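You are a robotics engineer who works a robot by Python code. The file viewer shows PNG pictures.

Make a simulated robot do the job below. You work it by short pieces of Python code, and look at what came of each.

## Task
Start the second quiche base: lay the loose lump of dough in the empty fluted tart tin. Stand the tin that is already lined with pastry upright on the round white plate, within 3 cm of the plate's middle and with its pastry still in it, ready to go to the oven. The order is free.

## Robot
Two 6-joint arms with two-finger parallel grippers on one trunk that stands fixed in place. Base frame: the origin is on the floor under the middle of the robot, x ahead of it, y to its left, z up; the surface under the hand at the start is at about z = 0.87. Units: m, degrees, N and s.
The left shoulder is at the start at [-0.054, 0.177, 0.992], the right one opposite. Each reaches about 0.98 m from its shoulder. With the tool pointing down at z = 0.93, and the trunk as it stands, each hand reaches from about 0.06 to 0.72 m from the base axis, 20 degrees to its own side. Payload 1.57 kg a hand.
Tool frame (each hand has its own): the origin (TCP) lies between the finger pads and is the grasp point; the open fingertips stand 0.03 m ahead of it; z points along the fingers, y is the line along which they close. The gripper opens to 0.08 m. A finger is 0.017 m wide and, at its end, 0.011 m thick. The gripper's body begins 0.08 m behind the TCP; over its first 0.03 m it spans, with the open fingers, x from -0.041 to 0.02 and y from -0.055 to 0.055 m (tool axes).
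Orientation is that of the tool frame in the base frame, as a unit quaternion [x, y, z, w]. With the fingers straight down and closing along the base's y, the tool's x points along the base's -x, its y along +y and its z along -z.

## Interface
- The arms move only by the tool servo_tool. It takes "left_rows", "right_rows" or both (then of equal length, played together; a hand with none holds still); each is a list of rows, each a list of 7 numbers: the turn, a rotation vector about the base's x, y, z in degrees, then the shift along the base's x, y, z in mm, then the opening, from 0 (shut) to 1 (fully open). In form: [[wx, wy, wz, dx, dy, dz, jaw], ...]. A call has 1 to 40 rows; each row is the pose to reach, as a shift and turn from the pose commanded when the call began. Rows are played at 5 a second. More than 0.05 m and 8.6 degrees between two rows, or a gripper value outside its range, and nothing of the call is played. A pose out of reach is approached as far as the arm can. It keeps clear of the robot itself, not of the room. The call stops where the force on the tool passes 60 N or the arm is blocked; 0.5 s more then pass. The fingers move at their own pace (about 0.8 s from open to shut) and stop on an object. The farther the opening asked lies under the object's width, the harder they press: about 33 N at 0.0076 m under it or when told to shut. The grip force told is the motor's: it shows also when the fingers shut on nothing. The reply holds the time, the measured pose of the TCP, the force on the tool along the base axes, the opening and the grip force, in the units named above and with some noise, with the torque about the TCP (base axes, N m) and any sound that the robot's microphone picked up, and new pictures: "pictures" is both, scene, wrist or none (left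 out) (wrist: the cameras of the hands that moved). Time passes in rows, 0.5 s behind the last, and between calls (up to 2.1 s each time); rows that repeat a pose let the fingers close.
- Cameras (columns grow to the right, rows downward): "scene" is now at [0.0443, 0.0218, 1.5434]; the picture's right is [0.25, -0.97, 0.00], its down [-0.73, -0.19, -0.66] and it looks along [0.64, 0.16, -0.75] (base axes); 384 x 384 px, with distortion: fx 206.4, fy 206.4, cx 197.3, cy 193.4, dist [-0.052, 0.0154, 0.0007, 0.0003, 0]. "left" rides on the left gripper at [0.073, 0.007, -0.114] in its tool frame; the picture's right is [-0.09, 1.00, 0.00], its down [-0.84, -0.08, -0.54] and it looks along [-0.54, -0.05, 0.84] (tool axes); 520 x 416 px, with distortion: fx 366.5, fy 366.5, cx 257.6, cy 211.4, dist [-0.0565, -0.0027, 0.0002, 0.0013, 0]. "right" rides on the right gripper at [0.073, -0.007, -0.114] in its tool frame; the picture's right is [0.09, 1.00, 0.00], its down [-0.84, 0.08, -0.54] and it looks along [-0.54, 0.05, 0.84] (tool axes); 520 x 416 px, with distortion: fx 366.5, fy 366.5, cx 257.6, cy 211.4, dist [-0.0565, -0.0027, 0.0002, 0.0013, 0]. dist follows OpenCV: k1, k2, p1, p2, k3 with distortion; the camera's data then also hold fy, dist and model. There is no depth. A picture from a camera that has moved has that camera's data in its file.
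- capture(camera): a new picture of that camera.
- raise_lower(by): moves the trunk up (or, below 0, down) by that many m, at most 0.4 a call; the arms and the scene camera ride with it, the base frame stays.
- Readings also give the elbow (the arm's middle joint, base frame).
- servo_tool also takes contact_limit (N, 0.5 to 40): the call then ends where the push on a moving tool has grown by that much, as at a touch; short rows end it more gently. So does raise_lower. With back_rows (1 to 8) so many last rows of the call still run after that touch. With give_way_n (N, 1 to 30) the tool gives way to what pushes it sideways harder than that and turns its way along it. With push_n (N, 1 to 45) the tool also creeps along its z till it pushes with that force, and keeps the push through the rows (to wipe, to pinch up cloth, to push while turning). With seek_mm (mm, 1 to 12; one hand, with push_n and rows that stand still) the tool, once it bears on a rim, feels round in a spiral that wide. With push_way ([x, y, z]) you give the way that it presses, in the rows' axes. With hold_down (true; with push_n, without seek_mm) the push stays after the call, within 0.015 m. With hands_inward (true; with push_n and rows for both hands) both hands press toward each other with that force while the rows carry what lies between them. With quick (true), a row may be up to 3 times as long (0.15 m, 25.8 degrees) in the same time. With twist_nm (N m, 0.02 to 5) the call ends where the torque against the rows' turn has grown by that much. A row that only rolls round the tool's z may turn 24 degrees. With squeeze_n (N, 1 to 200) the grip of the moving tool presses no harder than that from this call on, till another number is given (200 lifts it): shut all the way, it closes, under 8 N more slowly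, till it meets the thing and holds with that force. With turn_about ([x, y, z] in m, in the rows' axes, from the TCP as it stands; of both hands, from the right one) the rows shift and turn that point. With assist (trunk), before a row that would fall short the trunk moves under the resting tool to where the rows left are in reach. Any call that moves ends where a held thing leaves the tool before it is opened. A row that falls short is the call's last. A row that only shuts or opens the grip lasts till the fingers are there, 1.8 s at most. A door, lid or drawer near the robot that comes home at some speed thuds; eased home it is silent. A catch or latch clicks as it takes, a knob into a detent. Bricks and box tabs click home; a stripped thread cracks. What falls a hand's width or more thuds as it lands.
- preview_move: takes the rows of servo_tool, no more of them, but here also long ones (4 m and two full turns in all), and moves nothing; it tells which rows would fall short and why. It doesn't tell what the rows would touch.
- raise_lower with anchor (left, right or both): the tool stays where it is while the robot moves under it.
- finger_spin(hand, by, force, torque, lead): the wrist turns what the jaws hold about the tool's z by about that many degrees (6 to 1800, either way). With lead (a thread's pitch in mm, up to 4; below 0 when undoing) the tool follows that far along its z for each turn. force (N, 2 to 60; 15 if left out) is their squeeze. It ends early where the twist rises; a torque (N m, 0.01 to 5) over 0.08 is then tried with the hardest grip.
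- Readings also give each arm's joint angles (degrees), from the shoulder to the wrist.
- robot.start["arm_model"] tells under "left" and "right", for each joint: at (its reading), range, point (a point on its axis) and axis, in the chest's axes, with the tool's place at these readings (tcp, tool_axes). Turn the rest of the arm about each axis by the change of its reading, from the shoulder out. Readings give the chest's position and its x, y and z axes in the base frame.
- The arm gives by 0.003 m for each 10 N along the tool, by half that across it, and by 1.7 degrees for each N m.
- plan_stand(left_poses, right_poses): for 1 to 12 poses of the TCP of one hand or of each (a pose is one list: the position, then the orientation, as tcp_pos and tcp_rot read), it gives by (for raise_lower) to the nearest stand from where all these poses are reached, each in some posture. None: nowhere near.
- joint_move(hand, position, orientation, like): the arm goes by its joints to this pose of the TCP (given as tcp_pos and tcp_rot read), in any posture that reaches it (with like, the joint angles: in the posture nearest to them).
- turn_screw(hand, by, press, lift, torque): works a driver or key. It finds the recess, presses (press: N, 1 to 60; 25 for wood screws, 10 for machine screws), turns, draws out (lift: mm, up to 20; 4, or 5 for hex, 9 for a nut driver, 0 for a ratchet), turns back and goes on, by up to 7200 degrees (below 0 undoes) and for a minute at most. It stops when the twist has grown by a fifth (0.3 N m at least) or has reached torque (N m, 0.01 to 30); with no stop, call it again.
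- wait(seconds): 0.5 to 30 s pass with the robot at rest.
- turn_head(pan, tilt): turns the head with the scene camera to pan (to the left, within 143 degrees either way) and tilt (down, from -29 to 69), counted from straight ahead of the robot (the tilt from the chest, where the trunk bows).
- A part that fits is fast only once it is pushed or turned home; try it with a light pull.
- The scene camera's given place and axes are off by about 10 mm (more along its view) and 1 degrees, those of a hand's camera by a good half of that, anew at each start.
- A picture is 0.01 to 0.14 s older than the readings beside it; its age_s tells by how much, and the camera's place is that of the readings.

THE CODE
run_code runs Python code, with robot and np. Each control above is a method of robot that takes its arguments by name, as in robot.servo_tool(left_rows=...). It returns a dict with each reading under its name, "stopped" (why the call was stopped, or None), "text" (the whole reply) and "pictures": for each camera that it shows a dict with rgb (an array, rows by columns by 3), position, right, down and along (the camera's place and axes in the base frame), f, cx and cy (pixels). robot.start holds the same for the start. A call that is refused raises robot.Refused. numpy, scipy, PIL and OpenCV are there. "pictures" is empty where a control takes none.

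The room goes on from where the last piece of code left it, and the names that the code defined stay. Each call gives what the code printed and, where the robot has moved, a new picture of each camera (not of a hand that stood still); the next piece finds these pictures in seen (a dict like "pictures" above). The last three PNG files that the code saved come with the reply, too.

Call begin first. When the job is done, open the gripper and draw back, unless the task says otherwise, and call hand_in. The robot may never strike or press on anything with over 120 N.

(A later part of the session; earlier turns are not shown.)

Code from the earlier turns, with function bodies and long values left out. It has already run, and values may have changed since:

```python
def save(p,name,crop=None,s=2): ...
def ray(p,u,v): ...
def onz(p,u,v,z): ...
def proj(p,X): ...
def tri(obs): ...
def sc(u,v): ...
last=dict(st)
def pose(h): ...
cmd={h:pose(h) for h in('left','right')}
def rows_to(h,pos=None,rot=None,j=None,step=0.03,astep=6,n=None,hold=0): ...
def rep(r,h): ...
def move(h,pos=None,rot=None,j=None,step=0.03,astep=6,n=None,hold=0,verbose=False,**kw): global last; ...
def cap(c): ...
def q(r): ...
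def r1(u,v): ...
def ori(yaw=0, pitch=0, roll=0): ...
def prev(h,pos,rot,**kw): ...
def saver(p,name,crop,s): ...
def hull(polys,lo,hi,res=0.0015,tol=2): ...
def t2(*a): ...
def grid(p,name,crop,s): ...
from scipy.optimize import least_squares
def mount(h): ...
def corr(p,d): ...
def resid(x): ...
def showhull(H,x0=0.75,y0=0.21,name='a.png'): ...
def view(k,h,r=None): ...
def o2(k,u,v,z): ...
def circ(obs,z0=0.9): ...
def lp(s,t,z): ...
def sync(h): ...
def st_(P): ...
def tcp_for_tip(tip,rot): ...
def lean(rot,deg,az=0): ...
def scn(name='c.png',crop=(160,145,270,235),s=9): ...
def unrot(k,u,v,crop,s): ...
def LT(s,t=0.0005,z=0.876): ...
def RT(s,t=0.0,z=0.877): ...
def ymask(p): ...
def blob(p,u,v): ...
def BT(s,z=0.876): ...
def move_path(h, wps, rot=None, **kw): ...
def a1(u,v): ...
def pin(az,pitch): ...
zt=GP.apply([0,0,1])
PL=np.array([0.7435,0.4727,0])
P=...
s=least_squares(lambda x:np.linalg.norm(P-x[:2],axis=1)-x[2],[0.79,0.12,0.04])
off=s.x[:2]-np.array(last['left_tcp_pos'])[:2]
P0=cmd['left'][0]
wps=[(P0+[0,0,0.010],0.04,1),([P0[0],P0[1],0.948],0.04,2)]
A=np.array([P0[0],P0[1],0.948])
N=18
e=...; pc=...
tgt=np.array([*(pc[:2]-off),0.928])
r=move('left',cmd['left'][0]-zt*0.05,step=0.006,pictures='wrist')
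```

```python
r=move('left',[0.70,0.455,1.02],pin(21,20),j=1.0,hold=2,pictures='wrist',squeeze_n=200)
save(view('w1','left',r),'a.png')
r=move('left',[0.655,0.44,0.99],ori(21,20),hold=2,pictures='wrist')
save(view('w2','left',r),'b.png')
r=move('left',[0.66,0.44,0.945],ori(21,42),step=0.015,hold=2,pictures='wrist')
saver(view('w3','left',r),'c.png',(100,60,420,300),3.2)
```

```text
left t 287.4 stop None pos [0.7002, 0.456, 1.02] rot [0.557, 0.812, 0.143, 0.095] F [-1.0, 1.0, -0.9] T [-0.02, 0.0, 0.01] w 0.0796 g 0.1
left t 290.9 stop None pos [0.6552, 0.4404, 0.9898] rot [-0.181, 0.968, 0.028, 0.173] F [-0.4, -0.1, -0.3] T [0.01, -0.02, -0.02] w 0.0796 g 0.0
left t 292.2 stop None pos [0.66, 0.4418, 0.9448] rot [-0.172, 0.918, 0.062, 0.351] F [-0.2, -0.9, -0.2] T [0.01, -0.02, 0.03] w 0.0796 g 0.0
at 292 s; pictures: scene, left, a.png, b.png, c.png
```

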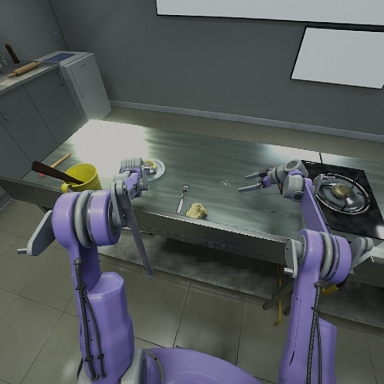

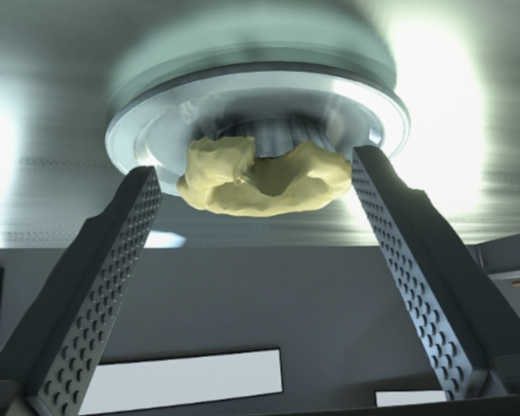

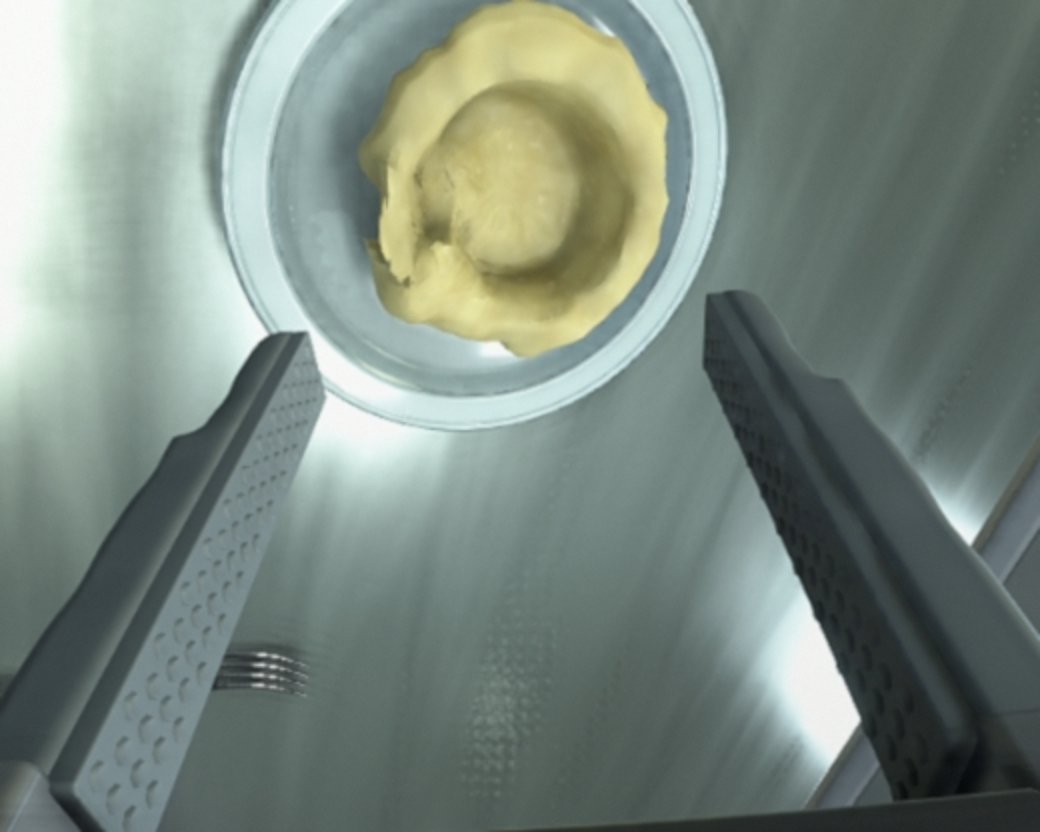

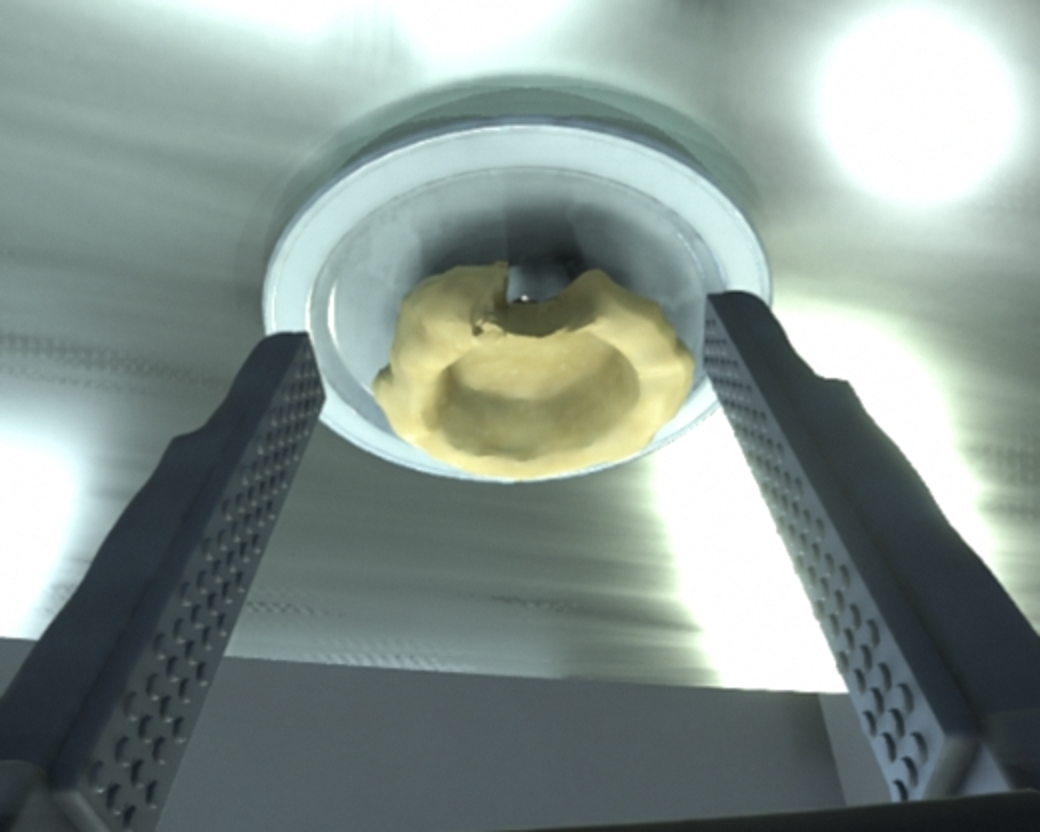

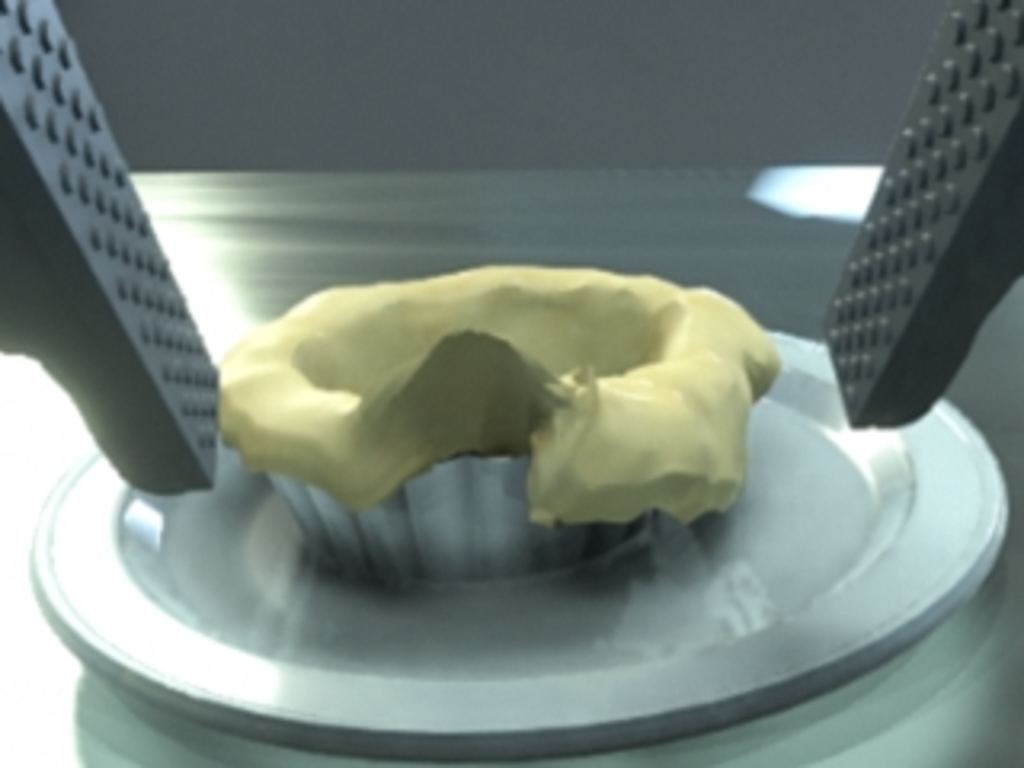

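```python
pl_,e1=circ([('w1',223,185),('w1',728,150),('w1',450,432),('w1',275,10),('w1',690,8),('w1',640,355),('w1',262,325),('w2',263,305),('w2',772,285),('w2',525,120),('w2',510,483),('w2',360,450),('w2',680,435),('w2',350,170),('w2',690,168)],0.885)
P=np.array([o2('w1',u,v,0.909)[:2] for u,v in [(520,82),(590,110),(632,190),(620,255),(560,315),(490,295),(450,125),(420,180)]]+[o2('w2',u,v,0.909)[:2] for u,v in [(432,400),(640,385),(520,460),(600,437),(460,440),(600,338)]])
s=least_squares(lambda x:np.linalg.norm(P-x[:2],axis=1)-x[2],[0.74,0.47,0.04])
print('plate',pl_,e1,'tin',s.x,'offset',np.linalg.norm(s.x[:2]-pl_[:2]))
move('left',[0.62,0.42,1.05],ori(10,10),step=0.02)
move('right',[0.62,-0.10,1.06],ori(40,30))
move('right',[0.50,-0.12,1.14],ori(0,0))
r=move('left',[0.58,0.17,1.05],ori(0,-20),hold=2,pictures='wrist')
save(view('x1','left',r),'a.png')
move('left',[0.47,0.36,1.15],ori(0,0),hold=1)
r=robot.wait(seconds=3)
scn('b.png',(60,120,330,250),4)
save(view('x2','left'),'c.png')
```

```text
plate [0.7438 0.4719 0.8854 0.0893] 0.000492317213676293 tin [0.7437 0.4768 0.0353] offset 0.004997706433977019
left t 293.9 stop None pos [0.6198, 0.4199, 1.0498] rot [-0.086, 0.993, 0.008, 0.085] F [0.3, 0.8, 1.4] T [0.02, 0.03, 0.01] w 0.0796 g 0.0
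right t 295.7 stop None pos [0.6194, -0.0986, 1.0616] rot [-0.332, 0.907, 0.084, 0.245] F [-0.3, 0.5, -0.4] T [-0.01, 0.0, -0.02] w 0.08 g 0.0
right t 298.0 stop None pos [0.4984, -0.1195, 1.1424] rot [-0.003, 1.0, -0.001, 0.0] F [0.5, 0.9, 0.5] T [0.0, 0.01, 0.01] w 0.08 g 0.1
left t 300.3 stop None pos [0.5801, 0.171, 1.0484] rot [-0.001, 0.984, -0.002, -0.176] F [-0.3, -0.3, -0.9] T [-0.01, 0.0, -0.03] w 0.0796 g 0.0
left t 302.7 stop None pos [0.4716, 0.3609, 1.1504] rot [-0.003, 1.0, -0.001, -0.002] F [0.2, -0.1, -0.8] T [0.0, -0.04, -0.02] w 0.0796 g 0.0
at 306 s; pictures: scene, right, left, a.png, b.png, c.png
```

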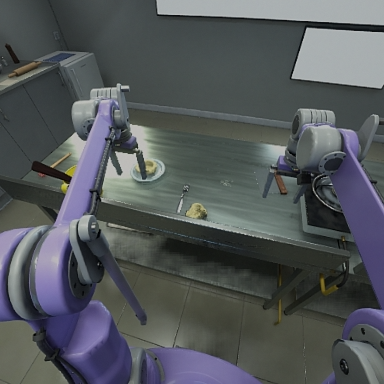

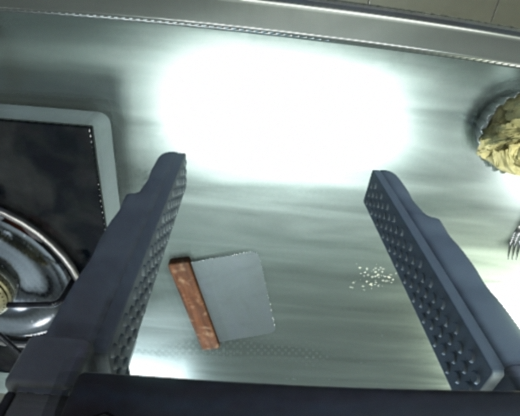

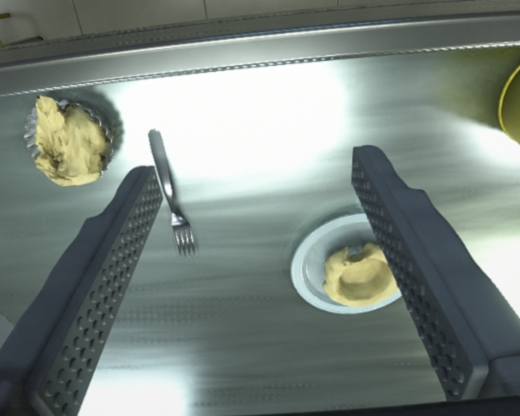

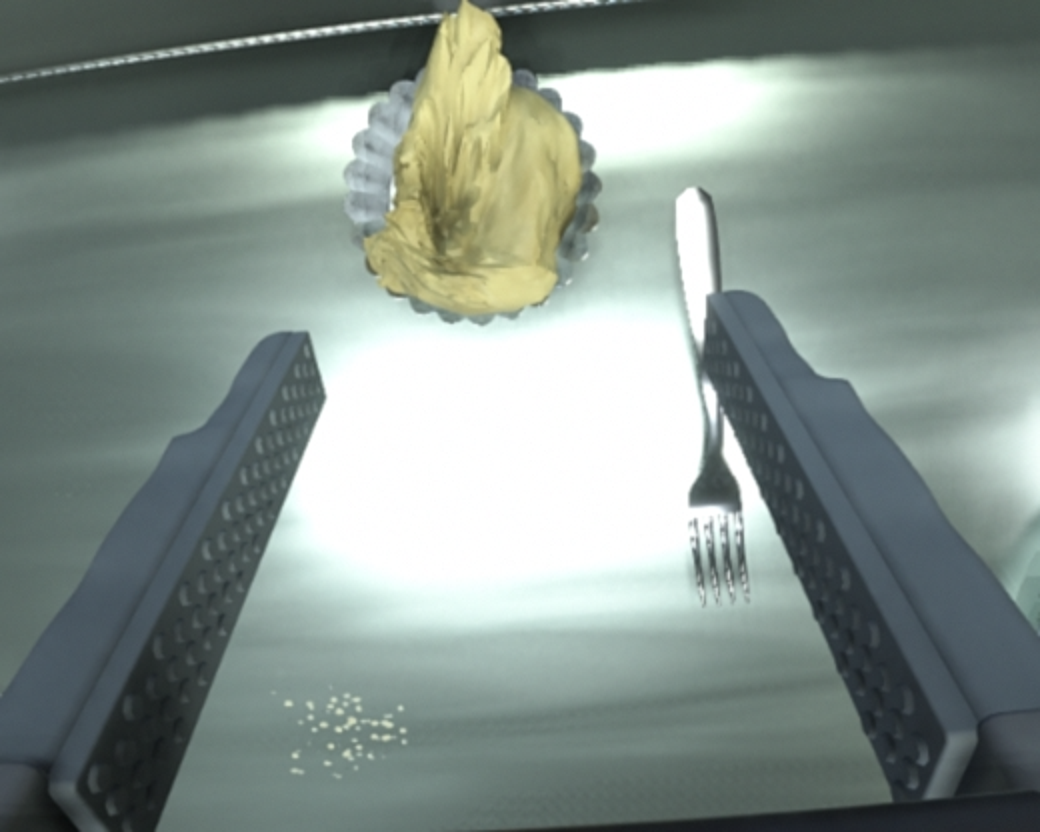

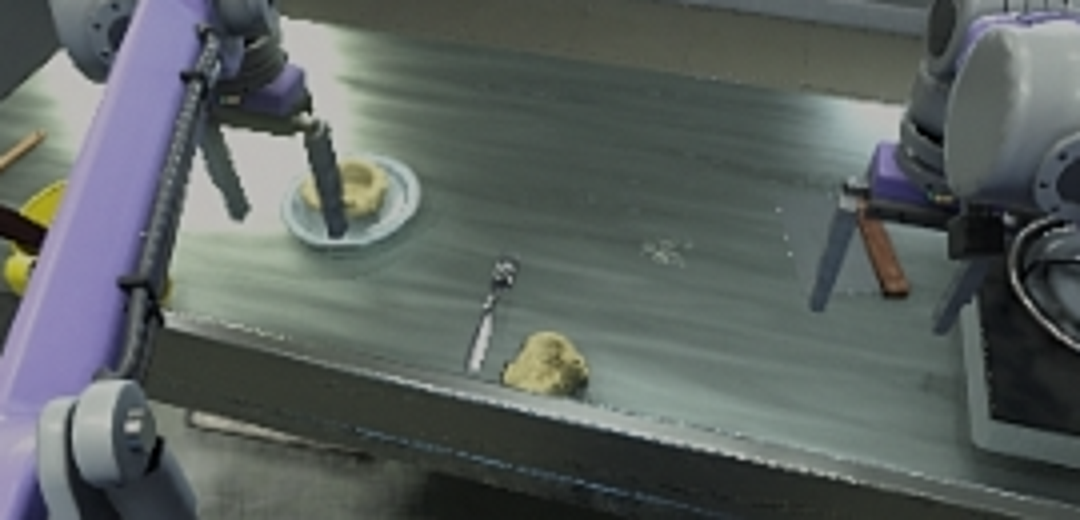

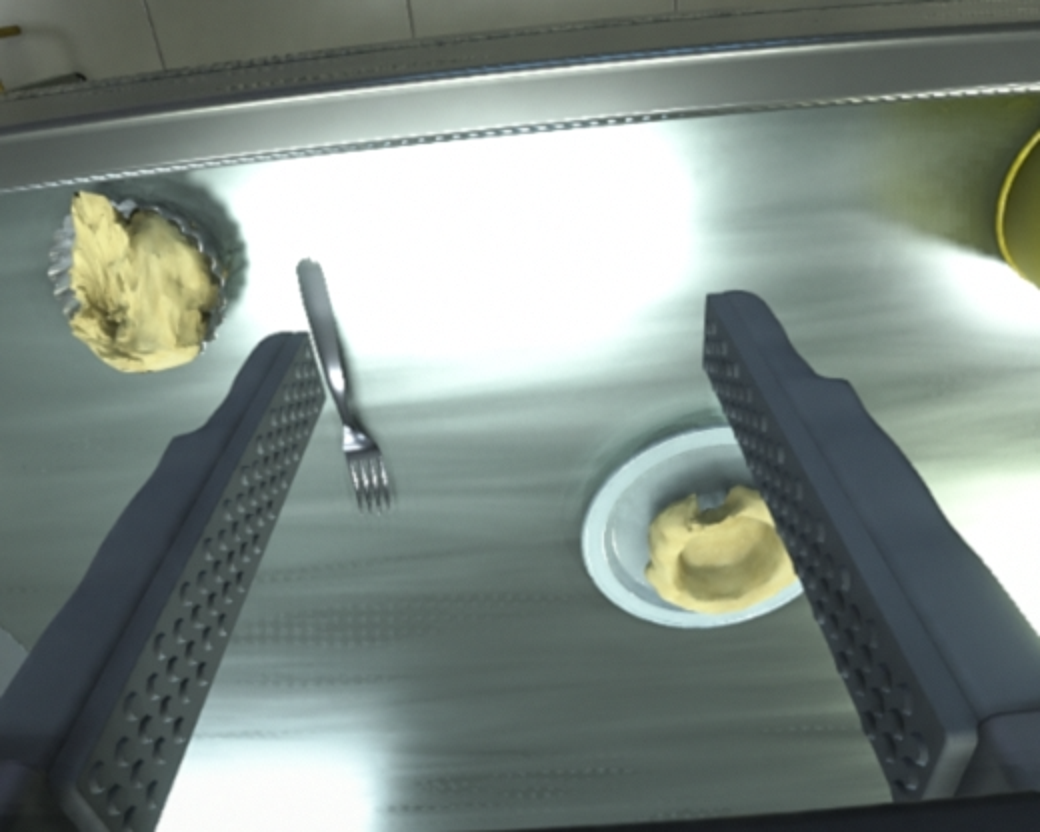

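Request:
hand_in()

```text
Handed in.
```

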